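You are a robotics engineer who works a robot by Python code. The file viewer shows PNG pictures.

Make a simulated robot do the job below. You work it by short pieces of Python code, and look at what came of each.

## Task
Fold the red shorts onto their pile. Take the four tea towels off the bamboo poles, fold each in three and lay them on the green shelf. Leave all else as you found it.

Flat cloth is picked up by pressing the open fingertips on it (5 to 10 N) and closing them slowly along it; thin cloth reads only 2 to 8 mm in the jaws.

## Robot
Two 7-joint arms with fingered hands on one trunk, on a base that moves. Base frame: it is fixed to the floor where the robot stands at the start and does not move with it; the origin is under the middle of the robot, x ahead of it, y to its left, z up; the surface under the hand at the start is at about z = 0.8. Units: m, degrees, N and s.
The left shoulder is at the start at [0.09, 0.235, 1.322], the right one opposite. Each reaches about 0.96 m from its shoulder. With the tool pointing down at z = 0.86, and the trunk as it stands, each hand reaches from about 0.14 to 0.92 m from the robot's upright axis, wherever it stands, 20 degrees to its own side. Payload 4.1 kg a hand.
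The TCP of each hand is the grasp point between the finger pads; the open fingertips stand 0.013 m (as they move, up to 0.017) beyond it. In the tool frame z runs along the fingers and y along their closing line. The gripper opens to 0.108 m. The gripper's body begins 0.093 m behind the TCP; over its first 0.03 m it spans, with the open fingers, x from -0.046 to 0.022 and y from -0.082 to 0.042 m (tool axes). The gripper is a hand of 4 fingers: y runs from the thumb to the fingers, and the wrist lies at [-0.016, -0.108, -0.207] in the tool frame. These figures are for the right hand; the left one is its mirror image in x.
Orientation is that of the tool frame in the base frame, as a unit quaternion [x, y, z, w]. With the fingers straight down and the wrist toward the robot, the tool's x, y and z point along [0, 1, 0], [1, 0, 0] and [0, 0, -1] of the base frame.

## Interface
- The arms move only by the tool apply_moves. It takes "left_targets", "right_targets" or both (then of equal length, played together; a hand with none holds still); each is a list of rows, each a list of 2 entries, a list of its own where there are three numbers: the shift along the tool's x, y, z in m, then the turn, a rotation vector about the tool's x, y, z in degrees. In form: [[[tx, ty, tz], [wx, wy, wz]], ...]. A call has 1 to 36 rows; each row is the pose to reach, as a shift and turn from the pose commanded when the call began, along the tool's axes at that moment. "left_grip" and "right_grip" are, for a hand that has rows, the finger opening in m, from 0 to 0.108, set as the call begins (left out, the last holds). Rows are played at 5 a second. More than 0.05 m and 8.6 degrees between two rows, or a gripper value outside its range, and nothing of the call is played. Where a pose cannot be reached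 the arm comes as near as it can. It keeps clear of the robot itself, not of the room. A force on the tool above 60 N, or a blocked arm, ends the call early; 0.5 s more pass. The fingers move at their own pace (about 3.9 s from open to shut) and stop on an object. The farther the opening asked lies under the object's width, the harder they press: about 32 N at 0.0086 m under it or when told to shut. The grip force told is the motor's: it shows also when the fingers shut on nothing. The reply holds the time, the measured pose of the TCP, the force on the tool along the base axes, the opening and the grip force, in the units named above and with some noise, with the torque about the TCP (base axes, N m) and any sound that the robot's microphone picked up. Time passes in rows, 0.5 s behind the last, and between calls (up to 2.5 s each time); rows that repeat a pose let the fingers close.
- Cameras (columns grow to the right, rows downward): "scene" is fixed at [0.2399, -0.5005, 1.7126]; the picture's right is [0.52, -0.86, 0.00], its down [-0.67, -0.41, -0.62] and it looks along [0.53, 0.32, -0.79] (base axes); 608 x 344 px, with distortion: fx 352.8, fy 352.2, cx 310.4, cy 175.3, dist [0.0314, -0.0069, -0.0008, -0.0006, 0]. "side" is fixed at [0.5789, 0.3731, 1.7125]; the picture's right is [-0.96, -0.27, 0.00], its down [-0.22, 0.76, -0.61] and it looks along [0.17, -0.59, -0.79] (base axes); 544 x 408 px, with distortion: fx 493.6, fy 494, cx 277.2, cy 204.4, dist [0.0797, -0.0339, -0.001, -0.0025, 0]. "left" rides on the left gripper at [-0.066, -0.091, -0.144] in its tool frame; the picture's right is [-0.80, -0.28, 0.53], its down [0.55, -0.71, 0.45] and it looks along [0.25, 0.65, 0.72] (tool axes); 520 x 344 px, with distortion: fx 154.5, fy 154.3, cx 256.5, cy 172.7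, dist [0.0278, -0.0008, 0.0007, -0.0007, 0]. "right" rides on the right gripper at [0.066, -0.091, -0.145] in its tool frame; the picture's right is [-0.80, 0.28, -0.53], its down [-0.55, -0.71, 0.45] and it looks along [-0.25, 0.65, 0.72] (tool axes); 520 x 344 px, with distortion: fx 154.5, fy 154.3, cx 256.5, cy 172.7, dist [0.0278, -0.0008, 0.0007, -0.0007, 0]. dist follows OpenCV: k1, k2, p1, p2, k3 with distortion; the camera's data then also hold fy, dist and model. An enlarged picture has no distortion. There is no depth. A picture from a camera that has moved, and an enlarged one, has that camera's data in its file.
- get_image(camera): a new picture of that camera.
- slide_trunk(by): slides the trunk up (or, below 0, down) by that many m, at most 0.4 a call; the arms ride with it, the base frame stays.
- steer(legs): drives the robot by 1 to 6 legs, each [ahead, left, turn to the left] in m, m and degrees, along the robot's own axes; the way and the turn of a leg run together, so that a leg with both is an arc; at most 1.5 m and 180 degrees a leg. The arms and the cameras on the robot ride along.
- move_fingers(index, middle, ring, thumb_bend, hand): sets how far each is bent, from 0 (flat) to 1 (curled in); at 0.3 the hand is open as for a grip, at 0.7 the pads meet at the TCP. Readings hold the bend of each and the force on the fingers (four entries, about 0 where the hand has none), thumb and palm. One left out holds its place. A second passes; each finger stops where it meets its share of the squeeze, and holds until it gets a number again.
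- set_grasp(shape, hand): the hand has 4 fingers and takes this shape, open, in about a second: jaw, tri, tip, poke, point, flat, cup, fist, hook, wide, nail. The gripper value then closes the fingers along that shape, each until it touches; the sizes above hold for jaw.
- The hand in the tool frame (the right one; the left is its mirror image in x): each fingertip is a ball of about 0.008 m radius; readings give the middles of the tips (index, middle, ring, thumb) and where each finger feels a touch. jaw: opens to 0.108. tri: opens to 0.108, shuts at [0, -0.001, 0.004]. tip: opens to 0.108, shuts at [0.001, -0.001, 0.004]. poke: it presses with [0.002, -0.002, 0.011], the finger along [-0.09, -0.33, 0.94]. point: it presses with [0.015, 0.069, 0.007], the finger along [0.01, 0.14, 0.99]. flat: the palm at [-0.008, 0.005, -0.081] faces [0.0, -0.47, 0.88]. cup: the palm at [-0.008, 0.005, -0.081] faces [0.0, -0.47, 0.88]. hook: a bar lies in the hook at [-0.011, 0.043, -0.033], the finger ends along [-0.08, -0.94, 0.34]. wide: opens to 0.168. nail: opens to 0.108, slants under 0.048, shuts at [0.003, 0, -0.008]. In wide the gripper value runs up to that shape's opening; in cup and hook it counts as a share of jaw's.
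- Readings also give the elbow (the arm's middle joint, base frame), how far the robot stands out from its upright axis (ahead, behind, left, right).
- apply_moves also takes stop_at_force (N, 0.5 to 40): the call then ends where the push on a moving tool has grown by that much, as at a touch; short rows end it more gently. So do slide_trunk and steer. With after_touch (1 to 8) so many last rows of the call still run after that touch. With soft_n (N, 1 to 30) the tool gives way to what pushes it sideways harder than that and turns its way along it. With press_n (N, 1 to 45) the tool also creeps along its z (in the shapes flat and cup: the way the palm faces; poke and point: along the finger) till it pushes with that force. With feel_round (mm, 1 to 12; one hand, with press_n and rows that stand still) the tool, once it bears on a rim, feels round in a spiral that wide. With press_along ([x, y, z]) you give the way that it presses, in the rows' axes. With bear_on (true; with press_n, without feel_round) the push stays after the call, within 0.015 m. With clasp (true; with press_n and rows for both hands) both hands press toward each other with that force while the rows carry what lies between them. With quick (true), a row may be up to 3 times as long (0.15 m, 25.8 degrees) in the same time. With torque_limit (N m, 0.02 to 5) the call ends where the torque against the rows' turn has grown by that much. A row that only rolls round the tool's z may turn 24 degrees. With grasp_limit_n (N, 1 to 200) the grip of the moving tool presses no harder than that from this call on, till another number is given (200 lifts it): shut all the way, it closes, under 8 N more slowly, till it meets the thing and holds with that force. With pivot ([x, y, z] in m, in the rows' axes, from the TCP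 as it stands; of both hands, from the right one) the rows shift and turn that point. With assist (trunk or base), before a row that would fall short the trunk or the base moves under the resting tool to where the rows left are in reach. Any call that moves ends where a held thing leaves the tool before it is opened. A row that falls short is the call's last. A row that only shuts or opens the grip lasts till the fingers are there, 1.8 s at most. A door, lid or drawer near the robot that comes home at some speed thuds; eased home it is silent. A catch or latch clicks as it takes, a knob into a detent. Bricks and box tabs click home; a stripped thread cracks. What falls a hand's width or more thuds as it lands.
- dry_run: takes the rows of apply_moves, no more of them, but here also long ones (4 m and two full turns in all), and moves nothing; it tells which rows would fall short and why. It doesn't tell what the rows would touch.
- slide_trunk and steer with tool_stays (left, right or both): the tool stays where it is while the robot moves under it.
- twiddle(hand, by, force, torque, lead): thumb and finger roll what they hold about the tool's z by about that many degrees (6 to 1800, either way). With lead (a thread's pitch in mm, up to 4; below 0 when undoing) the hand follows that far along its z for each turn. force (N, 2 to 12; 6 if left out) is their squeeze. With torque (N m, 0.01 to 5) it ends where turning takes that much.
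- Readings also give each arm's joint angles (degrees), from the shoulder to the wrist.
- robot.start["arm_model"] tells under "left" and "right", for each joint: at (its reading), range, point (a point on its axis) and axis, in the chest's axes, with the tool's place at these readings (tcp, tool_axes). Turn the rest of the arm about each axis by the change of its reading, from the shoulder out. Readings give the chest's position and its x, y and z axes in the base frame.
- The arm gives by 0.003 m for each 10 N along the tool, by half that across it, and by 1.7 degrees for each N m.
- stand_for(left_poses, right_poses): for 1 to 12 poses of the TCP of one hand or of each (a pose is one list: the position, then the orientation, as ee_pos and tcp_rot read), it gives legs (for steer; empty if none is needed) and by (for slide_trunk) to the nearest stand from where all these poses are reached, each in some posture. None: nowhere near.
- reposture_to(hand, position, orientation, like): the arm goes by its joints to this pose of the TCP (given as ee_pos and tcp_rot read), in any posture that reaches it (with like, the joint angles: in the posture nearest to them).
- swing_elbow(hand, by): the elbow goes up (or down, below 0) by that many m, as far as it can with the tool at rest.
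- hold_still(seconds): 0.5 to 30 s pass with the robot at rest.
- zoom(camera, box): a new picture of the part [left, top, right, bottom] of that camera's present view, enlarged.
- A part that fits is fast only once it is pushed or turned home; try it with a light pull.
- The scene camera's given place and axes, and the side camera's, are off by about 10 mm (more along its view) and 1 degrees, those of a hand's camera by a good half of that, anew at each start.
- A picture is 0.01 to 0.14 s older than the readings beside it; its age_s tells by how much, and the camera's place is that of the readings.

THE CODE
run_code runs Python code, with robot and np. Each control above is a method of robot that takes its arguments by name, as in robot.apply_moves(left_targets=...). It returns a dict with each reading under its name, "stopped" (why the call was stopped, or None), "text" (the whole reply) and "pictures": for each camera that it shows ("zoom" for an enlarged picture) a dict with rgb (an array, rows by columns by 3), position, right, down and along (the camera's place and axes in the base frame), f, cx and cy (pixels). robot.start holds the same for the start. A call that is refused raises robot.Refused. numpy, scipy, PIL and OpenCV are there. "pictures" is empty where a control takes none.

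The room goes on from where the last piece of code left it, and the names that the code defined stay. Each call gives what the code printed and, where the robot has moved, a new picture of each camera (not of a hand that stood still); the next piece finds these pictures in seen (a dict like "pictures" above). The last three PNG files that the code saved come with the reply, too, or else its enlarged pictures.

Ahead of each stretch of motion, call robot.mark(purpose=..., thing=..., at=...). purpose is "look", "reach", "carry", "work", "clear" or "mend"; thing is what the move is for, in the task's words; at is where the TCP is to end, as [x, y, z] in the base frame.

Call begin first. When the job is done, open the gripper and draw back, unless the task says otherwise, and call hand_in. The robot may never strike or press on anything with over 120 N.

Request:
begin()

```text
The code runs in /workdir/runs/start0.
clock: 0.0
left_ee_pos: [0.6395, -0.0038, 0.9855]
left_tcp_rot: [0.707, 0.707, 0.0, 0.0]
left_force: [0.0, 0.0, 0.0]
left_torque: [0.0, 0.0, 0.0]
left_gripper_width: 0.1077
left_grasp_force: 0.1
left_shape: jaw
left_bend: [0.3, 0.3, 0.3, 0.3]
left_finger forces: [0.1, 0.1, 0.0, 0.0, 0.1, 0.0]
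left_fingertips: [[-0.0087, 0.0603, 0.0035], [0.0099, 0.0619, 0.0038], [0.0281, 0.062, 0.0001], [0.0065, -0.0612, 0.0014]]
left_joint angles: [70.1, 32.1, -67.0, 93.5, -139.4, 80.7, -104.9]
left_elbow: [0.45, 0.337, 1.232]
right_ee_pos: [0.3866, -0.5523, 0.984]
right_tcp_rot: [0.708, 0.706, 0.002, -0.001]
right_force: [0.0, 0.0, 0.0]
right_torque: [0.0, 0.0, 0.0]
right_gripper_width: 0.1077
right_grasp_force: 0.1
right_shape: jaw
right_bend: [0.3, 0.3, 0.3, 0.3]
right_finger forces: [0.1, 0.1, 0.0, 0.0, 0.0, 0.1]
right_fingertips: [[0.009, 0.061, 0.004], [-0.0106, 0.0622, 0.0042], [-0.028, 0.0616, 0.0], [-0.0059, -0.0609, 0.0023]]
right_joint angles: [-64.3, 92.6, 21.2, 126.0, 32.3, -22.4, 59.1]
right_elbow: [-0.014, -0.611, 1.37]
trunk travel left (down, up): [-0.815, 0.125]
robot x, y, heading: [0.0029, -0.0041, 0.0]
stands out: [0.72, 0.29, 0.4, 0.68]
chest position: [0.0039, -0.0025, 1.3082]
chest axes: [[1.0, 0.0, -0.003], [0.0, 1.0, 0.0019], [0.003, -0.0019, 1.0]]
at 0 s; pictures: scene, right, left, side
```

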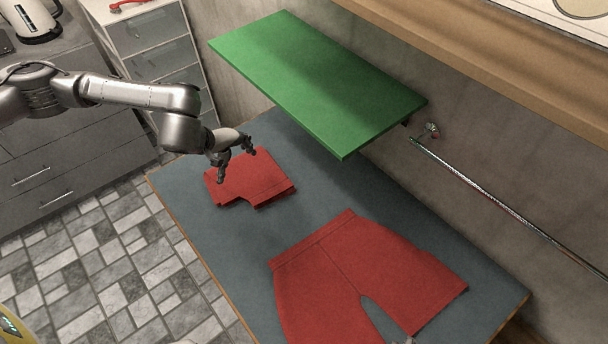

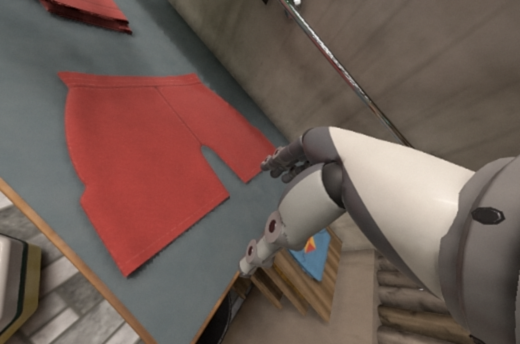

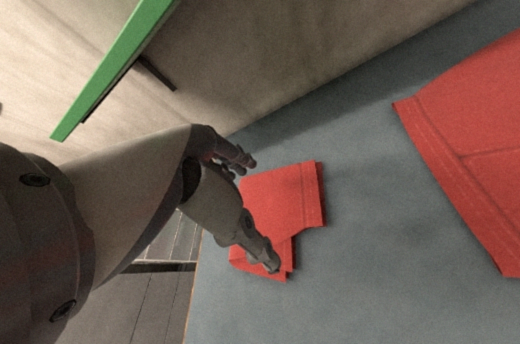

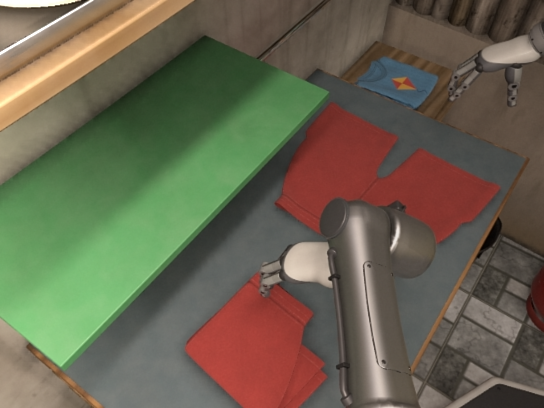

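```python
import numpy as np, cv2, os
from PIL import Image
print(robot.start.keys())
for k,v in robot.start.items():
    if k not in('pictures','text'): print(k, v)
for k,p in robot.start['pictures'].items():
    print(k,{a:(b if a!='rgb' else b.shape) for a,b in p.items()})
print(os.getcwd(), os.listdir('.'))
for k in ['scene','side','right']:
    im=Image.fromarray(robot.start['pictures'][k]['rgb']); im=im.resize((im.width*3,im.height*3),Image.LANCZOS); im.save(f'{k}0.png')
```

```text
dict_keys(['stopped', 'text', 'clock', 'left_ee_pos', 'left_tcp_rot', 'left_force', 'left_torque', 'left_gripper_width', 'left_grasp_force', 'left_shape', 'left_bend', 'left_finger forces', 'left_fingertips', 'left_joint angles', 'left_elbow', 'right_ee_pos', 'right_tcp_rot', 'right_force', 'right_torque', 'right_gripper_width', 'right_grasp_force', 'right_shape', 'right_bend', 'right_finger forces', 'right_fingertips', 'right_joint angles', 'right_elbow', 'trunk travel left (down, up)', 'robot x, y, heading', 'stands out', 'chest position', 'chest axes', 'pictures', 'arm_model'])
stopped None
clock 0.0
left_ee_pos [0.6395, -0.0038, 0.9855]
left_tcp_rot [0.707, 0.707, 0.0, 0.0]
left_force [0.0, 0.0, 0.0]
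left_torque [0.0, 0.0, 0.0]
left_gripper_width 0.1077
left_grasp_force 0.1
left_shape jaw
left_bend [0.3, 0.3, 0.3, 0.3]
left_finger forces [0.1, 0.1, 0.0, 0.0, 0.1, 0.0]
left_fingertips [[-0.0087, 0.0603, 0.0035], [0.0099, 0.0619, 0.0038], [0.0281, 0.062, 0.0001], [0.0065, -0.0612, 0.0014]]
left_joint angles [70.1, 32.1, -67.0, 93.5, -139.4, 80.7, -104.9]
left_elbow [0.45, 0.337, 1.232]
right_ee_pos [0.3866, -0.5523, 0.984]
right_tcp_rot [0.708, 0.706, 0.002, -0.001]
right_force [0.0, 0.0, 0.0]
right_torque [0.0, 0.0, 0.0]
right_gripper_width 0.1077
right_grasp_force 0.1
right_shape jaw
right_bend [0.3, 0.3, 0.3, 0.3]
right_finger forces [0.1, 0.1, 0.0, 0.0, 0.0, 0.1]
right_fingertips [[0.009, 0.061, 0.004], [-0.0106, 0.0622, 0.0042], [-0.028, 0.0616, 0.0], [-0.0059, -0.0609, 0.0023]]
right_joint angles [-64.3, 92.6, 21.2, 126.0, 32.3, -22.4, 59.1]
right_elbow [-0.014, -0.611, 1.37]
trunk travel left (down, up) [-0.815, 0.125]
robot x, y, heading [0.0029, -0.0041, 0.0]
stands out [0.72, 0.29, 0.4, 0.68]
chest position [0.0039, -0.0025, 1.3082]
chest axes [[1.0, 0.0, -0.003], [0.0, 1.0, 0.0019], [0.003, -0.0019, 1.0]]
arm_model {'left': {'at': [70.14, 32.14, -67.04, 93.46, -139.36, 80.65, -104.9], 'range': [[-66.0, 170.0], [-23.0, 147.0], [-147.0, 147.0], [2.0, 144.0], [-164.0, 164.0], [-115.0, 115.0], [-172.0, 172.0]], 'point': [[0.0661, 0.1682, 0.0002], [0.0865, 0.2376, 0.0138], [0.191, 0.277, -0.0132], [0.4459, 0.3394, -0.0758], [0.507, 0.2477, -0.0803], [0.5243, 0.0168, -0.1123], [0.5576, 0.0167, -0.156]], 'axis': [[0.0009, -0.9559, -0.2937], [0.337, -0.2762, 0.9001], [-0.9094, -0.343, 0.2353], [-0.2153, -0.0958, -0.9718], [-0.3003, 0.9535, -0.0275], [0.7686, 0.2589, 0.585], [-0.6062, 0.0024, 0.7953]], 'slides': [False, False, False, False, False, False, False], 'tcp':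 [0.6336, 0.0, -0.3186], 'tool_axes': [[0.0, 1.0, -0.003], [1.0, 0.0, 0.0055], [0.0055, -0.003, -1.0]]}, 'right': {'at': [-64.26, 92.56, 21.19, 125.95, 32.3, -22.39, 59.07], 'range': [[-66.0, 170.0], [-23.0, 147.0], [-147.0, 147.0], [2.0, 144.0], [-164.0, 164.0], [-115.0, 115.0], [-172.0, 172.0]], 'point': [[0.0661, -0.1631, 0.0008], [0.0465, -0.2331, 0.0126], [0.0203, -0.3429, 0.0336], [-0.0181, -0.6085, 0.0627], [0.0653, -0.6039, -0.0093], [0.2709, -0.5645, -0.1134], [0.3043, -0.5645, -0.157]], 'axis': [[-0.0009, -0.9548, 0.2974], [-0.4368, 0.2679, 0.8588], [-0.2281, -0.9564, 0.1823], [0.6535, -0.0116, 0.7568], [0.7182, 0.3253, -0.6152], [0.6801, -0.5151, 0.5217], [0.608, -0.0012, -0.7939]], 'slides': [False, False, False, False, False, False, False], 'tcp': [0.3807, -0.5485, -0.3195], 'tool_axes': [[0.0018, 1.0, -0.0002], [1.0, -0.0018, 0.0078], [0.0078, -0.0002, -1.0]]}}
scene {'position': array([ 0.2399, -0.5005,  1.7126]), 'right': array([ 0.5161, -0.8565,  0.    ]), 'down': array([-0.6743, -0.4063, -0.6167]), 'along': array([ 0.5282,  0.3183, -0.7872]), 'f': 352.8, 'cx': 310.4, 'cy': 175.3, 'fy': 352.2, 'dist': array([ 0.0314, -0.0069, -0.0008, -0.0006,  0.    ]), 'model': 'radial', 'age_s': 0.048, 'rgb': (344, 608, 3)}
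right {'position': array([ 0.2957, -0.4869,  1.1282]), 'right': array([ 0.2809, -0.801 ,  0.5288]), 'down': array([-0.7061, -0.5456, -0.4514]), 'along': array([ 0.6501, -0.2466, -0.7188]), 'f': 154.5, 'cx': 256.5, 'cy': 172.7, 'fy': 154.3, 'dist': array([ 0.0278, -0.0008,  0.0007, -0.0007,  0.    ]), 'model': 'radial', 'age_s': 0.029, 'rgb': (344, 520, 3)}
left {'position': array([ 0.5486, -0.0699,  1.1308]), 'right': array([-0.2833, -0.7966, -0.534 ]), 'down': array([-0.7061,  0.5501, -0.4459]), 'along': array([ 0.649 ,  0.2508, -0.7183]), 'f': 154.5, 'cx': 256.5, 'cy': 172.7, 'fy': 154.3, 'dist': array([ 0.0278, -0.0008,  0.0007, -0.0007,  0.    ]), 'model': 'radial', 'age_s': 0.045, 'rgb': (344, 520, 3)}
side {'position': array([0.5789, 0.3731, 1.7125]), 'right': array([-0.9622, -0.2722,  0.    ]), 'down': array([-0.2156,  0.762 , -0.6106]), 'along': array([ 0.1662, -0.5875, -0.7919]), 'f': 493.6, 'cx': 277.2, 'cy': 204.4, 'fy': 494.0, 'dist': array([ 0.0797, -0.0339, -0.001 , -0.0025,  0.    ]), 'model': 'radial', 'age_s': 0.075, 'rgb': (408, 544, 3)}
/workdir/runs/start0 ['now.json', '.link', '.new', '.mark', '.shown', 'printed.txt', 'pics']
at 0 s; pictures: scene0.png, side0.png, right0.png
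```

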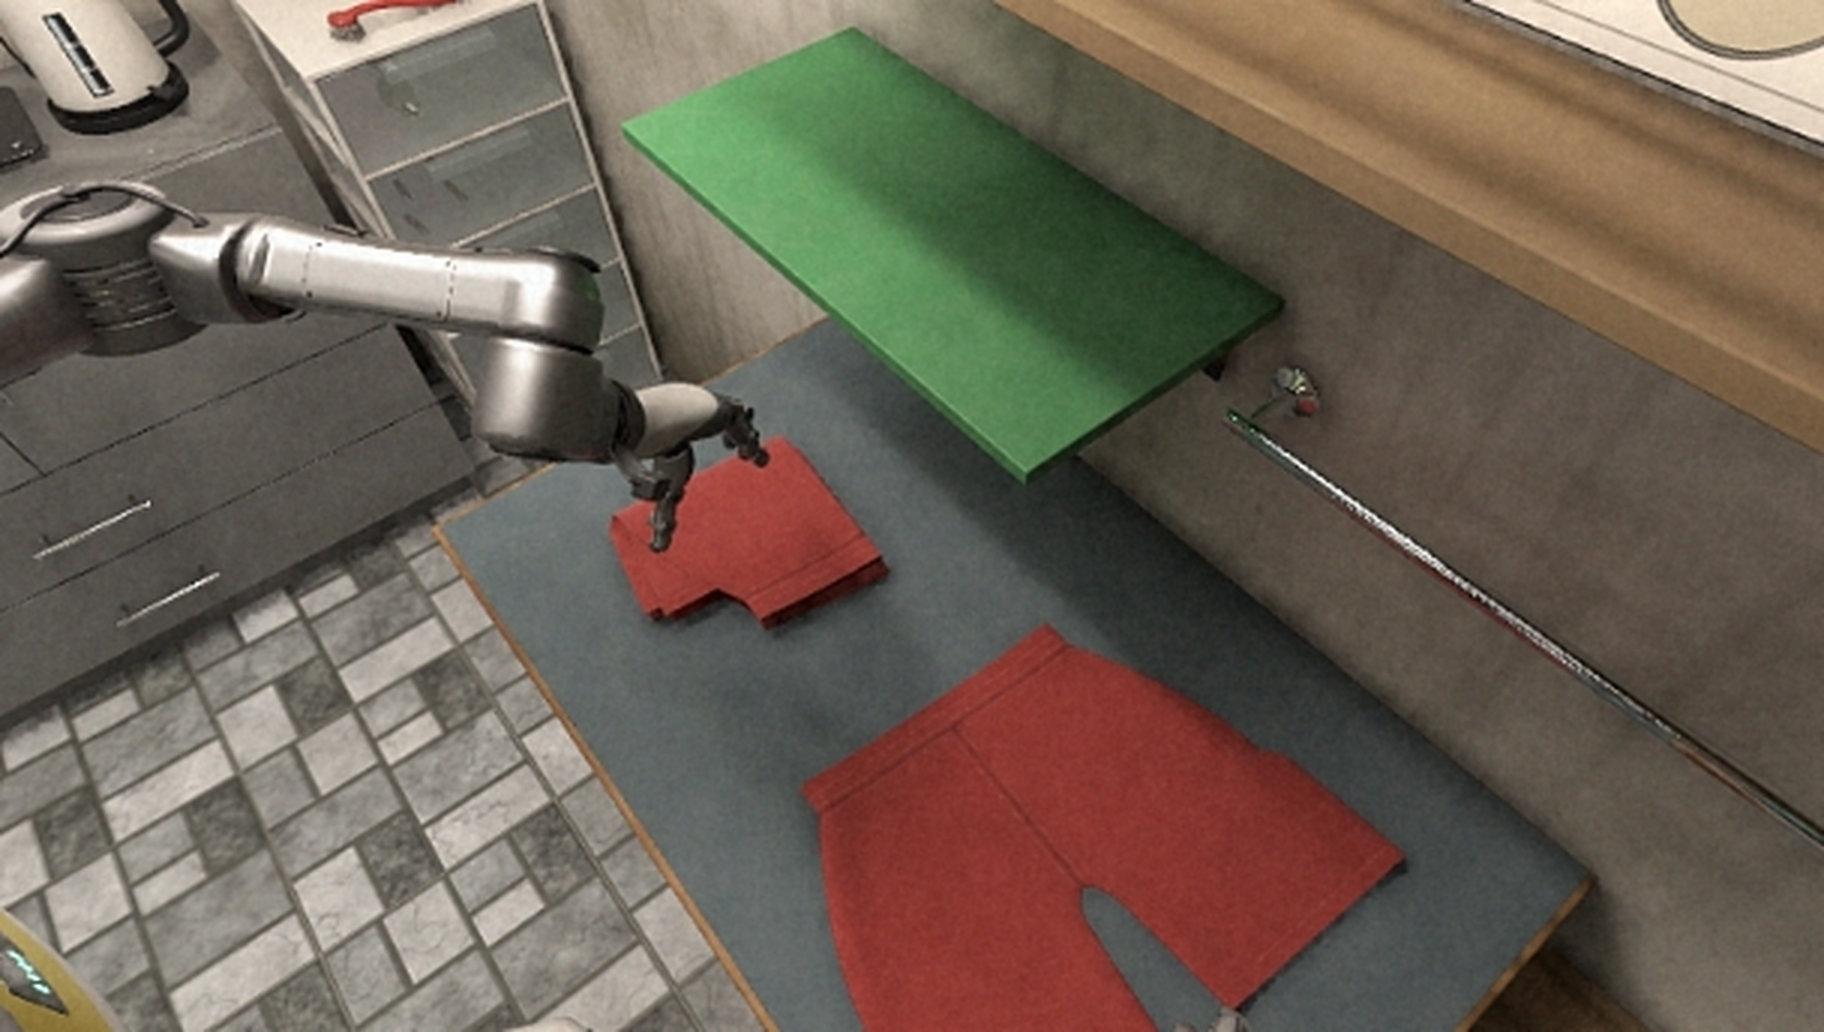

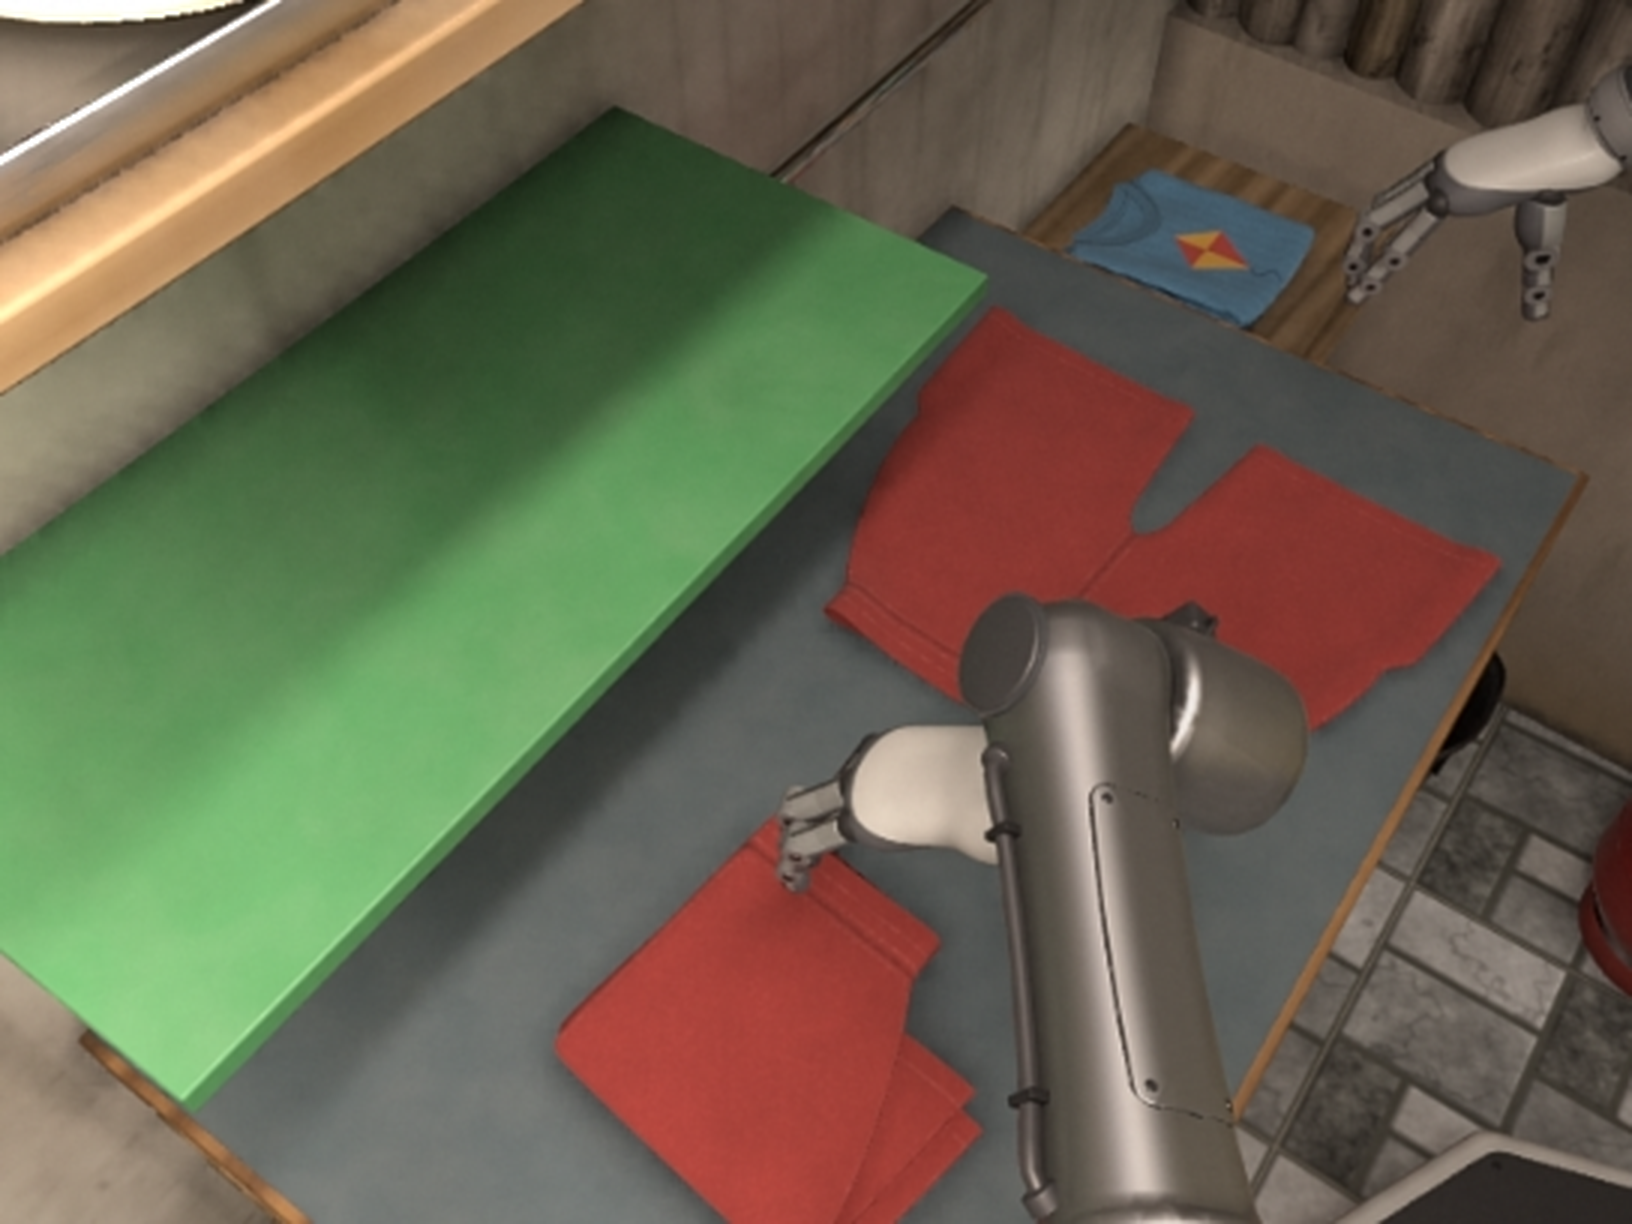

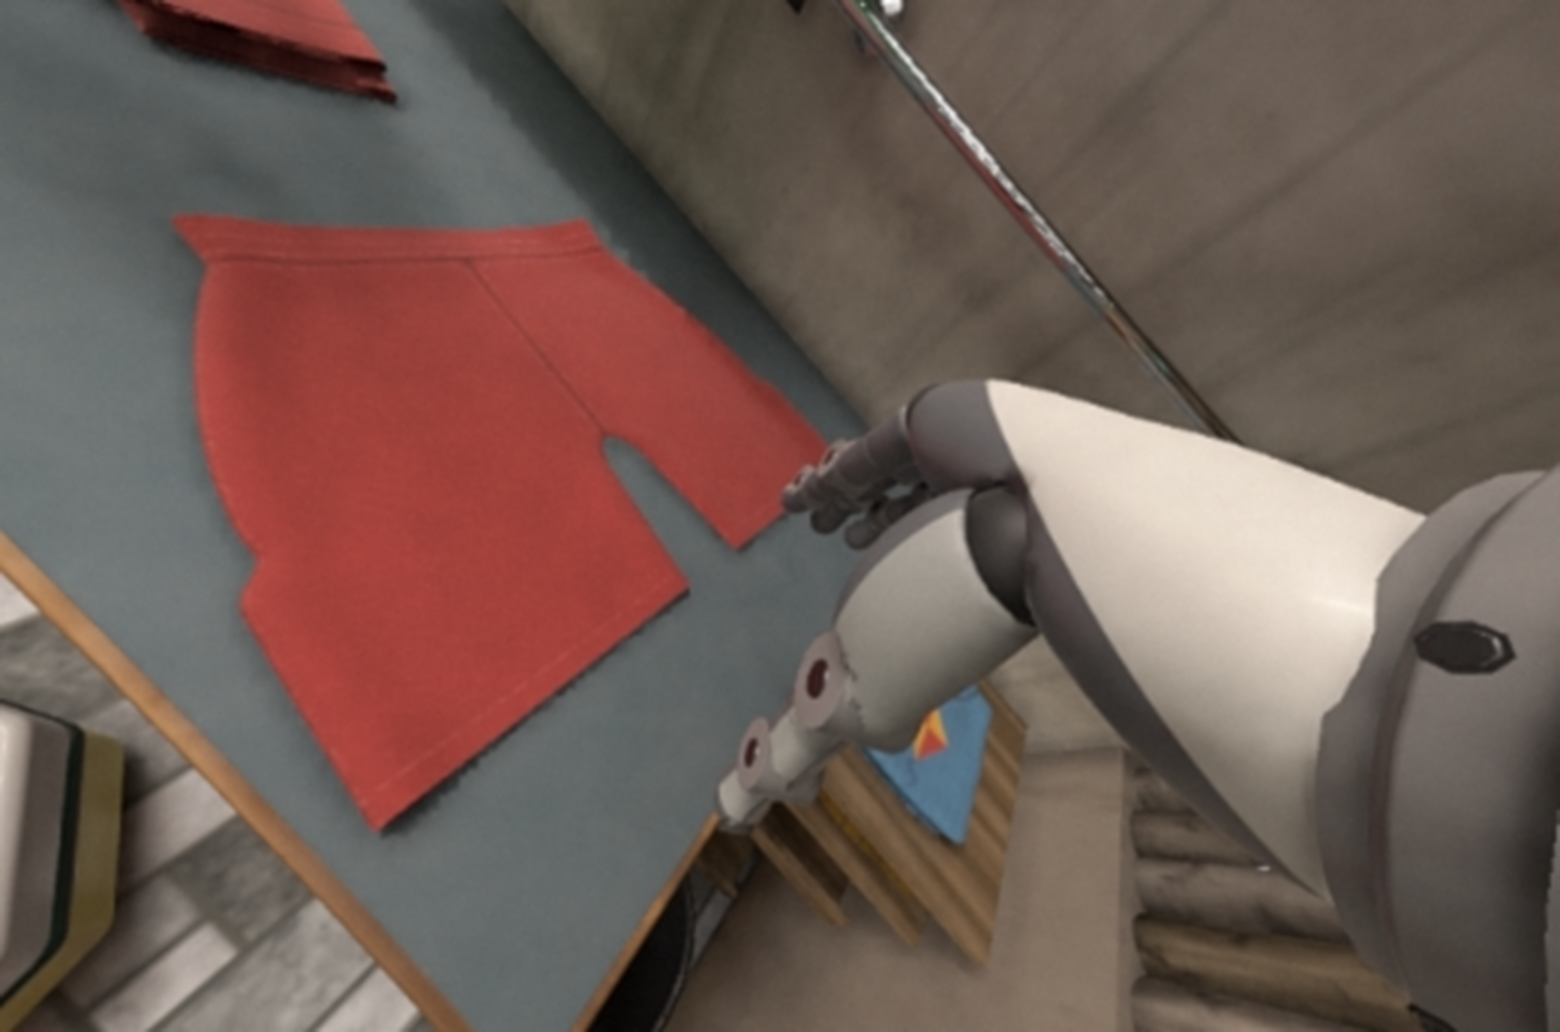

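```python
from scipy.spatial.transform import Rotation as Rot, Slerp
from PIL import ImageDraw
def Kd(p):
    K=np.array([[p['f'],0,p['cx']],[0,p.get('fy',p['f']),p['cy']],[0,0,1.]])
    d=np.array(p.get('dist',np.zeros(5)) if p.get('dist',None) is not None else np.zeros(5),float)
    return K,d
def Rc(p): return np.array([p['right'],p['down'],p['along']],float)
def proj(p,X):
    X=np.atleast_2d(np.array(X,float)); K,d=Kd(p)
    c=(X-np.array(p['position']))@Rc(p).T
    z=np.where(c[:,2]>1e-3,c[:,2],np.nan)
    x=c[:,0]/z;y=c[:,1]/z;r2=x*x+y*y
    r2=np.where(r2<6,r2,np.nan)
    k=1+d[0]*r2+d[1]*r2**2+d[4]*r2**3
    xd=x*k+2*d[2]*x*y+d[3]*(r2+2*x*x); yd=y*k+d[2]*(r2+2*y*y)+2*d[3]*x*y
    return np.c_[K[0,0]*xd+K[0,2],K[1,1]*yd+K[1,2]]
def ray(p,uv):
    K,d=Kd(p); n=cv2.undistortPointsIter(np.array(uv,float).reshape(-1,1,2),K,d,None,None,(3,50,1e-9)).reshape(-1,2)
    v=np.c_[n,np.ones(len(n))]@Rc(p); return v/np.linalg.norm(v,axis=1,keepdims=True)
def onz(p,uv,z):
    v=ray(p,uv); o=np.array(p['position']); t=(z-o[2])/v[:,2]; return o+v*t[:,None]
def tri(obs):
    A=np.zeros((3,3));b=np.zeros(3)
    for p,uv in obs:
        v=ray(p,[uv])[0];M=np.eye(3)-np.outer(v,v);A+=M;b+=M@np.array(p['position'])
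    X=np.linalg.solve(A,b)
    return X,[round(float(np.linalg.norm(proj(p,X)[0]-uv)),1) for p,uv in obs]
def ortho(p,z,xr=(0.25,1.1),yr=(-0.8,0.5),res=0.001,grid=0.1):
    # picture: up = +x, left = +y
    xs=np.arange(xr[1],xr[0],-res); ys=np.arange(yr[1],yr[0],-res)
    Y,X=np.meshgrid(ys,xs); uv=proj(p,np.c_[X.ravel(),Y.ravel(),np.full(X.size,z)])
    uv=np.nan_to_num(uv,nan=-10).astype(np.float32).reshape(X.shape+(2,))
    im=cv2.remap(np.ascontiguousarray(p['rgb']),uv[...,0],uv[...,1],cv2.INTER_CUBIC)
    if grid:
        ov=im.copy()
        for x in np.arange(np.ceil(xr[0]/grid)*grid,xr[1],grid):
            r=int(round((xr[1]-x)/res)); cv2.line(ov,(0,r),(im.shape[1],r),(255,255,0),1); cv2.putText(im,f'{x:.2f}',(2,r-2),0,0.45,(255,255,0),1);cv2.putText(ov,f'{x:.2f}',(2,r-2),0,0.45,(255,255,0),1)
        for y in np.arange(np.ceil(yr[0]/grid)*grid,yr[1],grid):
            c=int(round((yr[1]-y)/res)); cv2.line(ov,(c,0),(c,im.shape[0]),(255,255,0),1); cv2.putText(im,f'{y:.2f}',(c+2,12),0,0.45,(255,255,0),1);cv2.putText(ov,f'{y:.2f}',(c+2,12),0,0.45,(255,255,0),1)
        im=cv2.addWeighted(im,0.65,ov,0.35,0)
    return im
def save(im,n): Image.fromarray(im).save(n)
def big(p,n,s=3):
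    im=Image.fromarray(p['rgb']); im.resize((int(im.width*s),int(im.height*s)),Image.LANCZOS).save(n)
P0=robot.start['pictures']
def px3(u,v): return np.array([(u+.5)/3-.5,(v+.5)/3-.5])
np.set_printoptions(precision=4,suppress=True,linewidth=160)
for name,obs in {
 'waist far':[('scene',px3(1047,623)),('side',px3(825,611)),('right',px3(587,219)),('left',(392,103))],
 'waist near':[('scene',px3(803,787)),('right',px3(173,217)),('left',(503,277))],
 'crotch':[('scene',px3(1087,886)),('side',px3(1143,536)),('right',px3(610,436))],
 'hem far out':[('scene',px3(1405,857)),('side',px3(997,307))],
 'hem far in':[('scene',px3(1235,1008)),('side',px3(1194,409)),('right',px3(738,549))],
 'hem near in':[('side',px3(1257,445)),('right',px3(689,587))],
 'hem near out':[('side',px3(1502,561)),('right',px3(381,831))],
 'shelf fr':[('scene',px3(1024,473)),('side',px3(987,275))],
 'shelf fl':[('scene',px3(622,126)),('side',px3(186,1103))],
 'shelf br':[('scene',px3(1284,300)),('side',px3(615,105))],
 'table br':[('scene',px3(1593,877)),('side',px3(953,206))],
 }.items():
    print(name,*tri([(P0[k],np.array(uv,float)) for k,uv in obs]))
for k in ['scene','side','right']: save(ortho(P0[k],0.8),f'o_{k}.png')
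```

```text
waist far [ 0.7807 -0.2918  0.8186] [5.1, 3.3, 2.6, 3.5]
waist near [ 0.5158 -0.181   0.8134] [5.7, 6.5, 8.9]
crotch [ 0.5617 -0.4425  0.8138] [6.9, 5.0, 2.7]
hem far out [ 0.7257 -0.6664  0.8267] [3.7, 3.5]
hem far in [ 0.5375 -0.5852  0.8164] [6.0, 2.7, 4.0]
hem near in [ 0.4738 -0.5542  0.8182] [1.0, 1.1]
hem near out [ 0.2855 -0.4759  0.8245] [1.0, 2.4]
shelf fr [ 0.6815 -0.3048  1.1557] [2.4, 2.8]
shelf fl [0.8805 0.2394 1.1404] [2.7, 6.8]
shelf br [ 0.9433 -0.3972  1.1592] [2.4, 3.0]
table br [ 0.7969 -0.8069  0.8177] [3.3, 2.8]
at 0 s; pictures: o_scene.png, o_side.png, o_right.png
```

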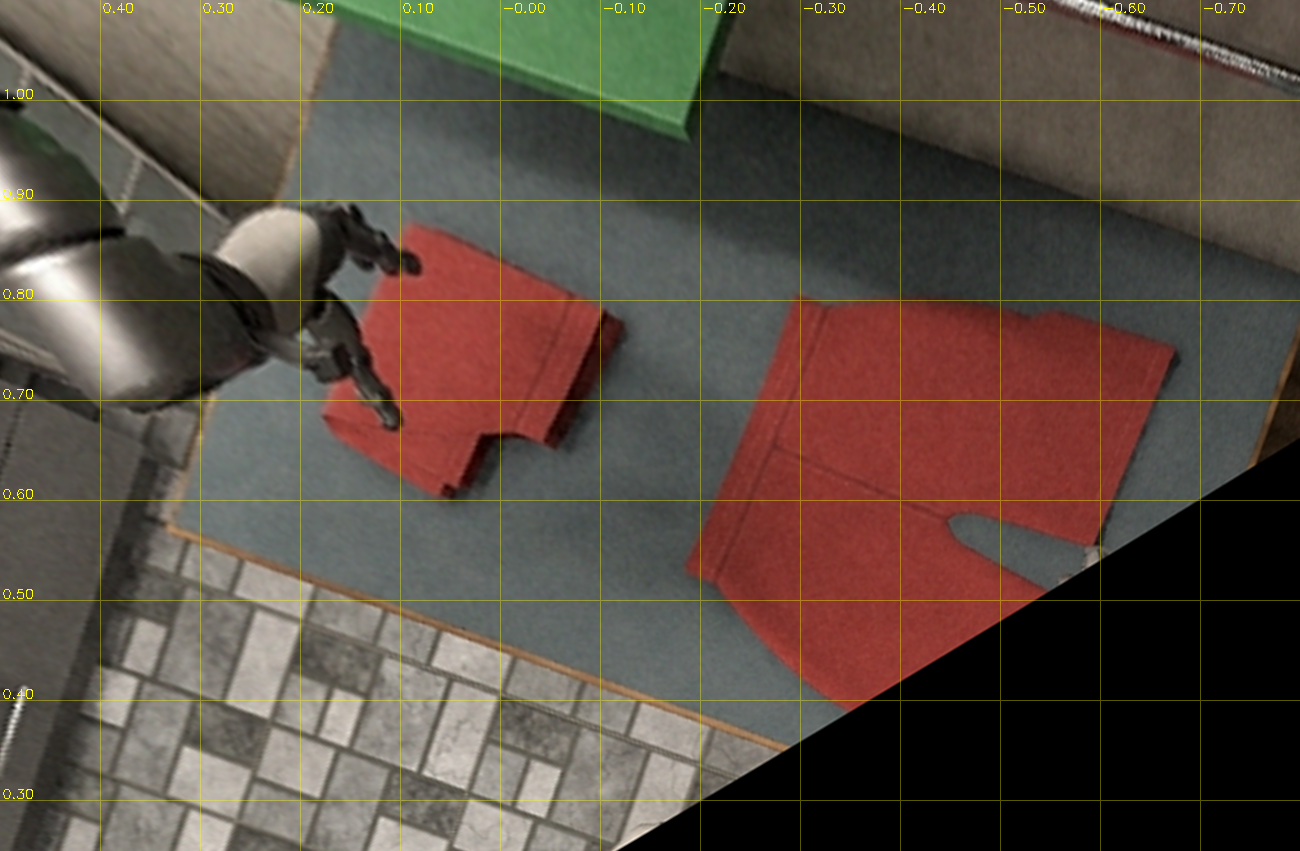

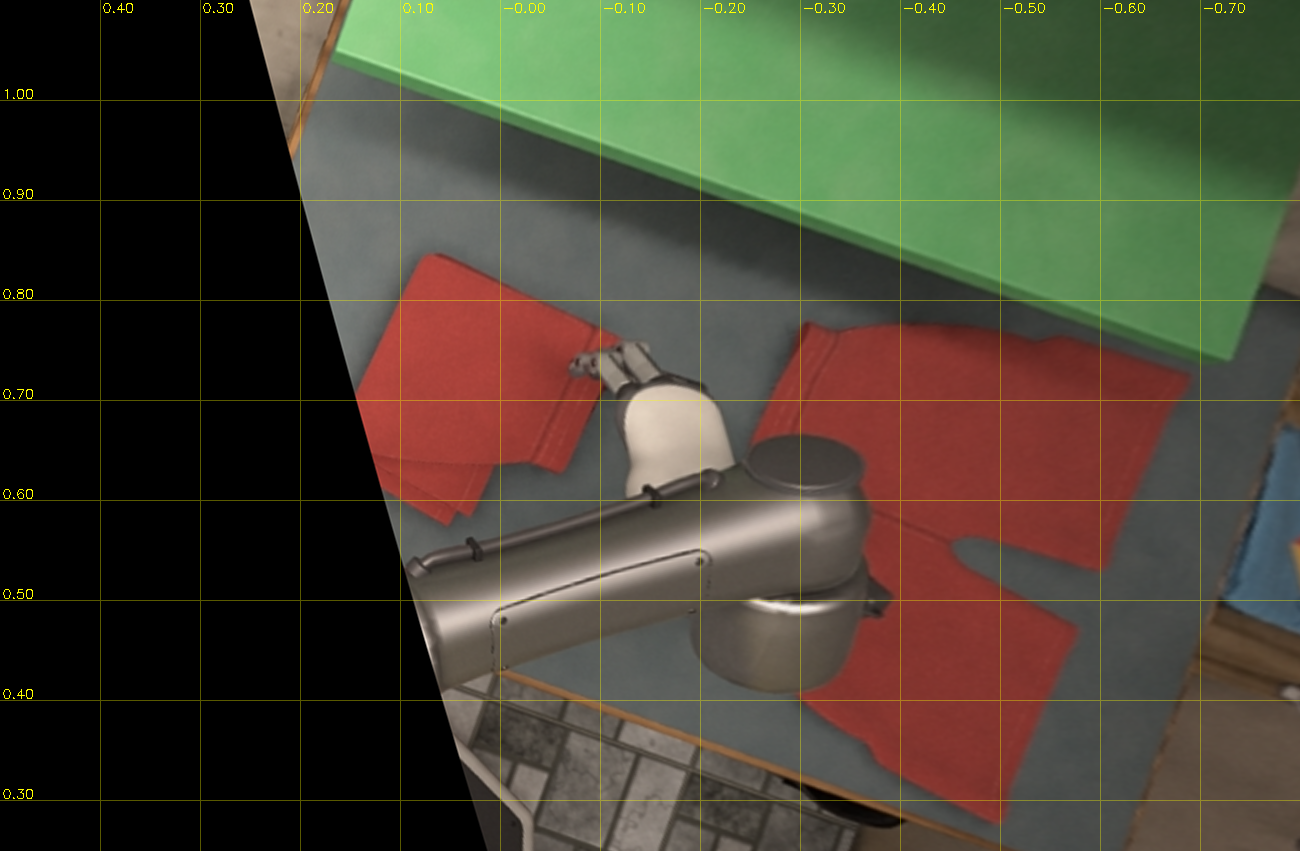

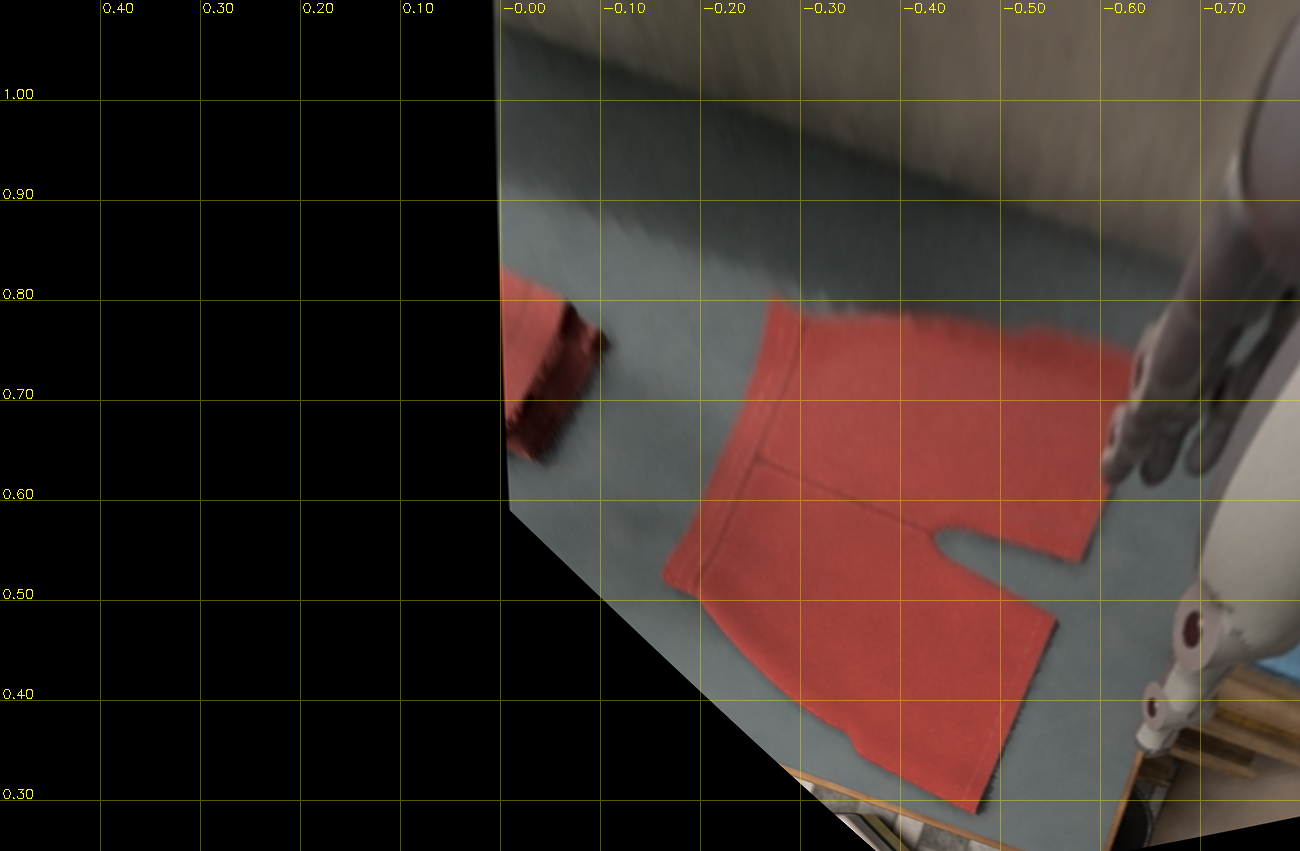

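```python
z1=robot.zoom(camera='scene',box=[190,130,310,220])['pictures']['zoom']
z2=robot.zoom(camera='side',box=[170,255,350,408])['pictures']['zoom']
z3=robot.zoom(camera='left',box=[210,145,350,295])['pictures']['zoom']
print({k:(v if k!='rgb' else v.shape) for k,v in z1.items()})
```

```text
{'position': array([ 0.2399, -0.5005,  1.7126]), 'right': array([ 0.5161, -0.8565,  0.    ]), 'down': array([-0.6743, -0.4063, -0.6167]), 'along': array([ 0.5282,  0.3183, -0.7872]), 'f': 1353.8, 'cx': 534.8, 'cy': 173.8, 'age_s': 0.048, 'rgb': (346, 608, 3)}
at 0 s; pictures: 002_zoom.png, 003_zoom.png, 004_zoom.png
```

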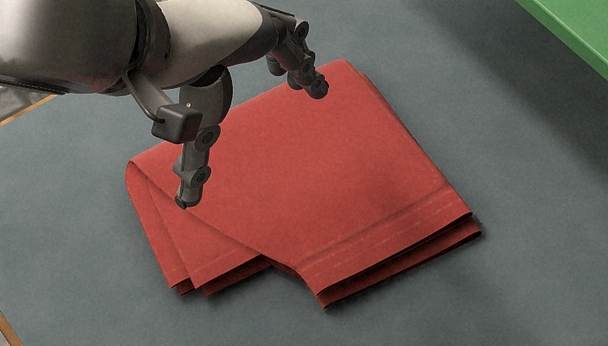

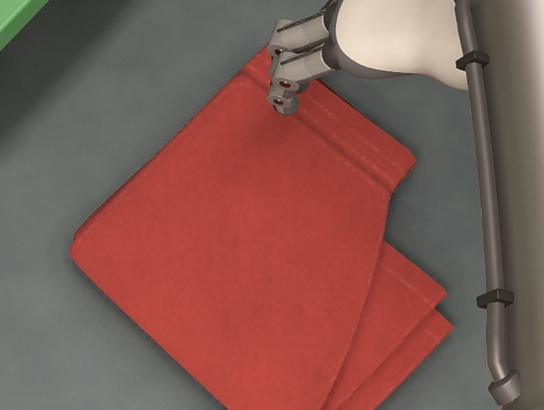

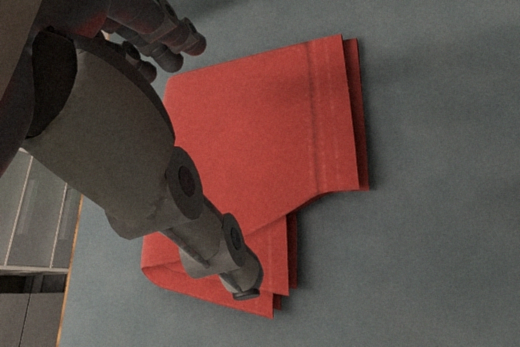

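```python
def zs(cam,box,n,s=2):
    p=robot.zoom(camera=cam,box=box)['pictures']['zoom']; big(p,n,s); return p
za=zs('scene',[200,160,305,219],'a.png',2.5)
zb=zs('left',[225,215,325,290],'b.png',2.5)
zc=zs('right',[30,0,140,60],'c.png',2.5)
```

```text
at 0 s; pictures: a.png, b.png, c.png
```

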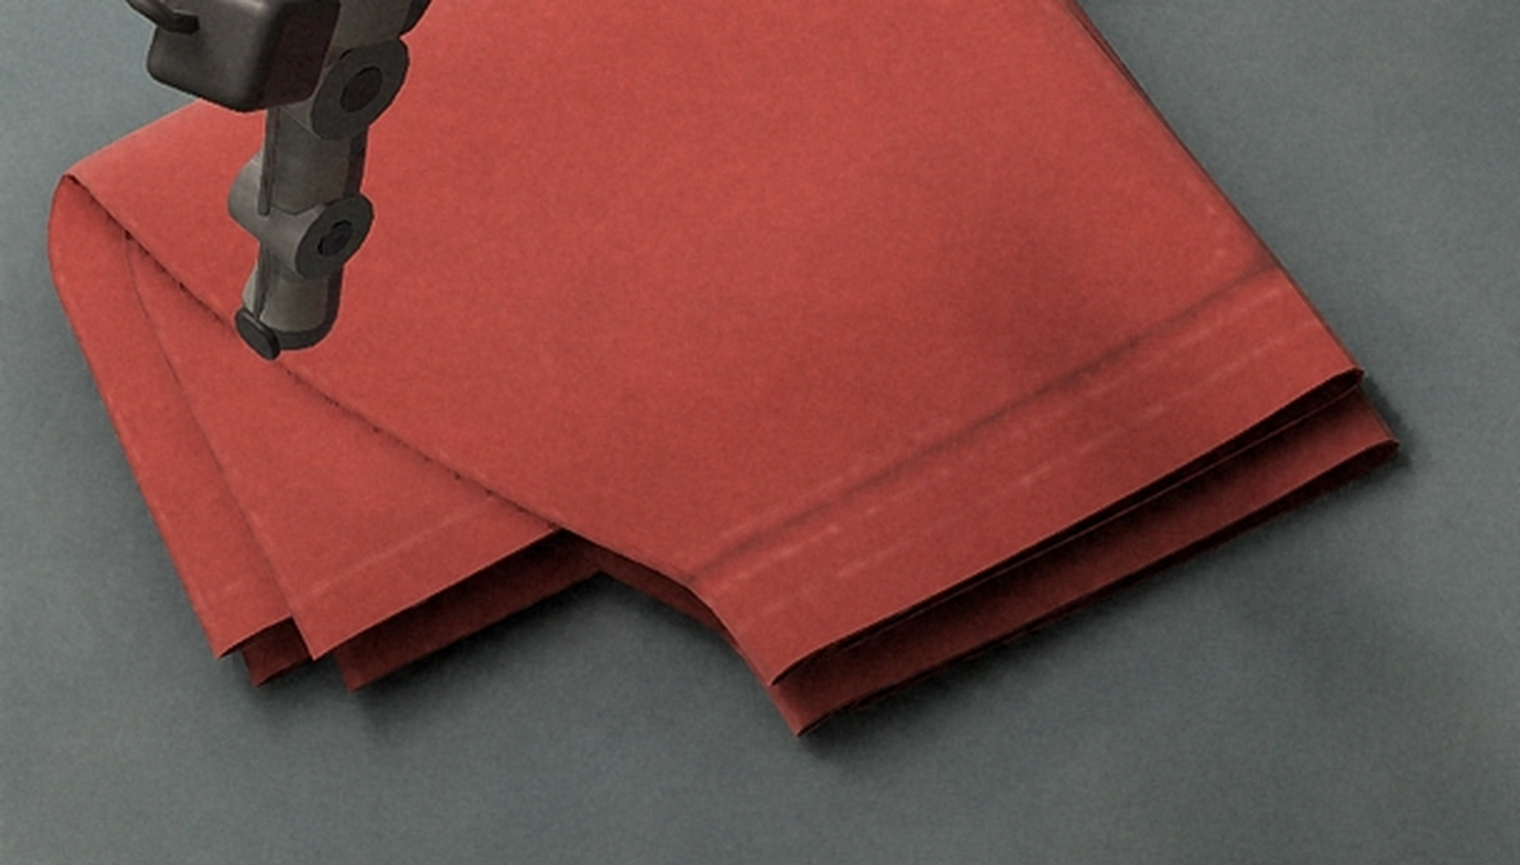

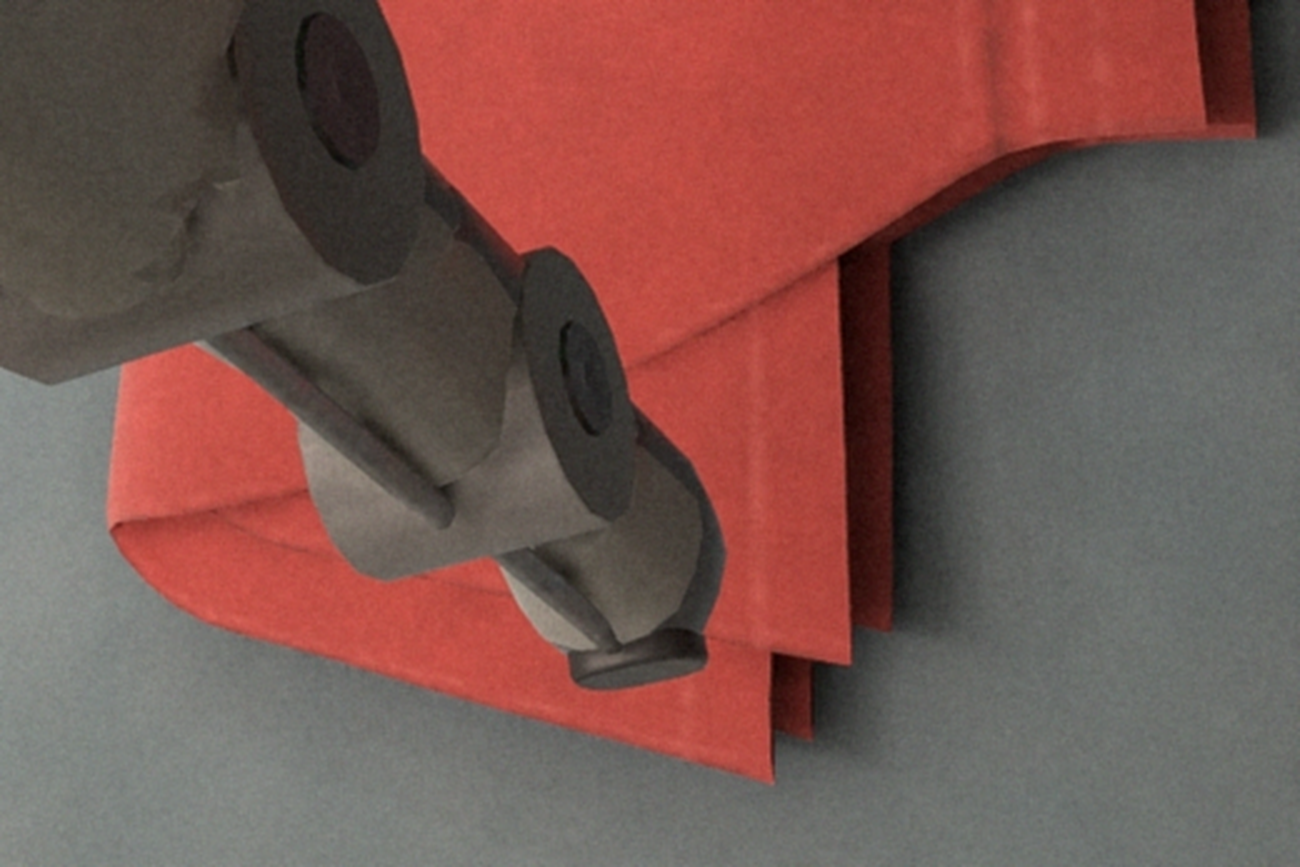

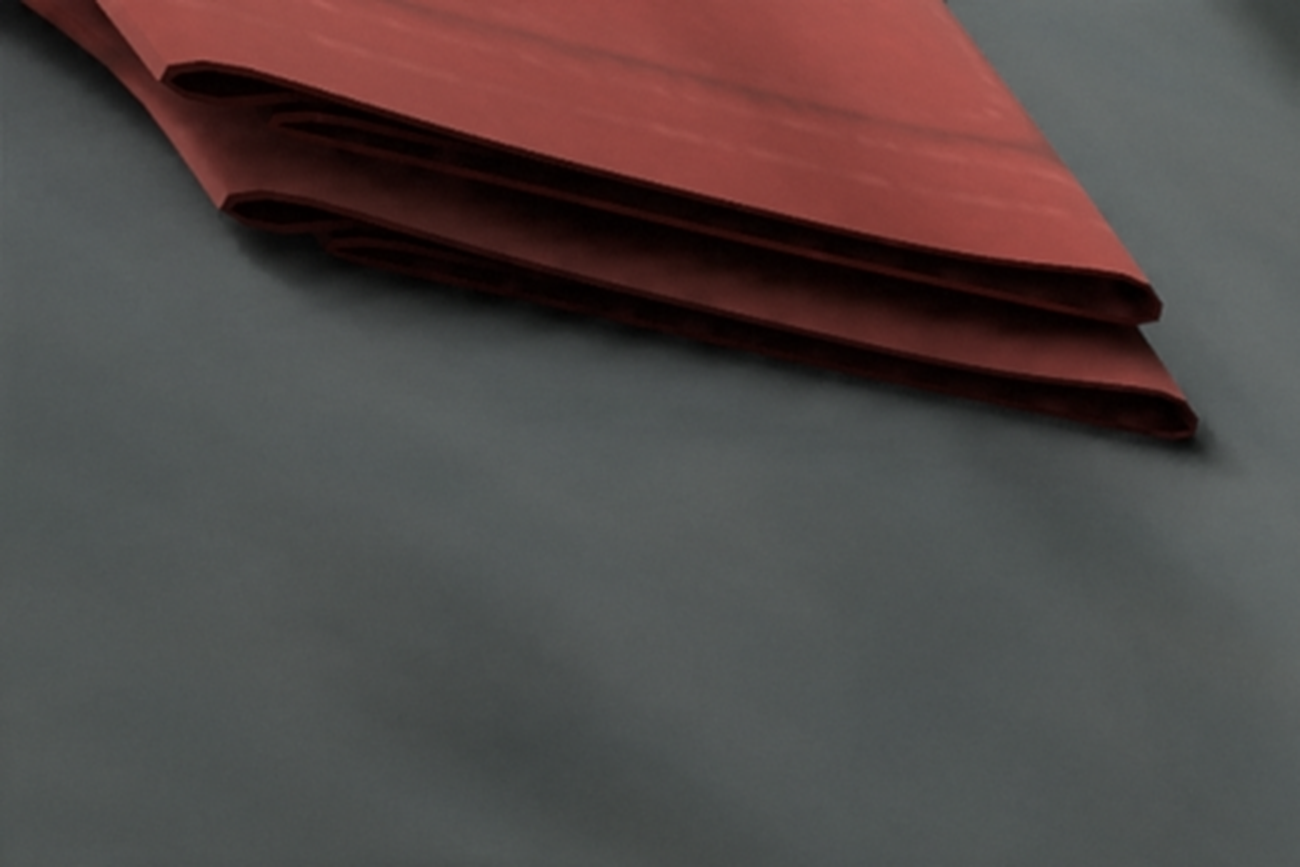

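```python
import time
def hires(cam,s=3,box=None,n=None):
    """sharp mosaic from enlargements, as an undistorted picture"""
    p0=robot.get_image(camera=cam)['pictures'][cam]
    H,W=p0['rgb'].shape[:2]
    if box is None: box=[0,0,W,H]
    l,t,r,b=box
    tw,th=W/s,H/s
    nx=int(np.ceil((r-l)/(tw*0.92)-0.08)); ny=int(np.ceil((b-t)/(th*0.92)-0.08))
    f=p0['f']*s; cx=(p0['cx']-l)*s; cy=(p0['cy']-t)*s
    out=np.zeros((int((b-t)*s),int((r-l)*s),3),np.uint8)
    for j in range(ny):
        for i in range(nx):
            x0=l+(r-l-tw)*(i/(nx-1) if nx>1 else .5); y0=t+(b-t-th)*(j/(ny-1) if ny>1 else .5)
            x0=min(max(x0,0),W-tw); y0=min(max(y0,0),H-th)
            z=robot.zoom(camera=cam,box=[int(x0),int(y0),int(x0+tw),int(y0+th)])['pictures']['zoom']
            k=f/z['f']; M=np.array([[k,0,cx-k*z['cx']],[0,k,cy-k*z['cy']]])
            w=cv2.warpAffine(np.ascontiguousarray(z['rgb']),M,out.shape[1::-1],flags=cv2.INTER_CUBIC,borderMode=cv2.BORDER_REPLICATE)
            m=cv2.warpAffine(np.ones(z['rgb'].shape[:2],np.uint8),M,out.shape[1::-1],flags=cv2.INTER_NEAREST)>0
            out[m]=w[m]
    q=dict(position=np.array(p0['position']),right=np.array(p0['right']),down=np.array(p0['down']),along=np.array(p0['along']),f=f,cx=cx,cy=cy,rgb=out,cam=cam)
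    if n: save(out,n)
    return q
t=time.time()
H0={k:hires(k,3,n=f'h_{k}.png') for k in ['left','scene','side','right']}
print(time.time()-t)
```

```text
50.09348154067993
at 0 s; pictures: h_scene.png, h_side.png, h_right.png
```

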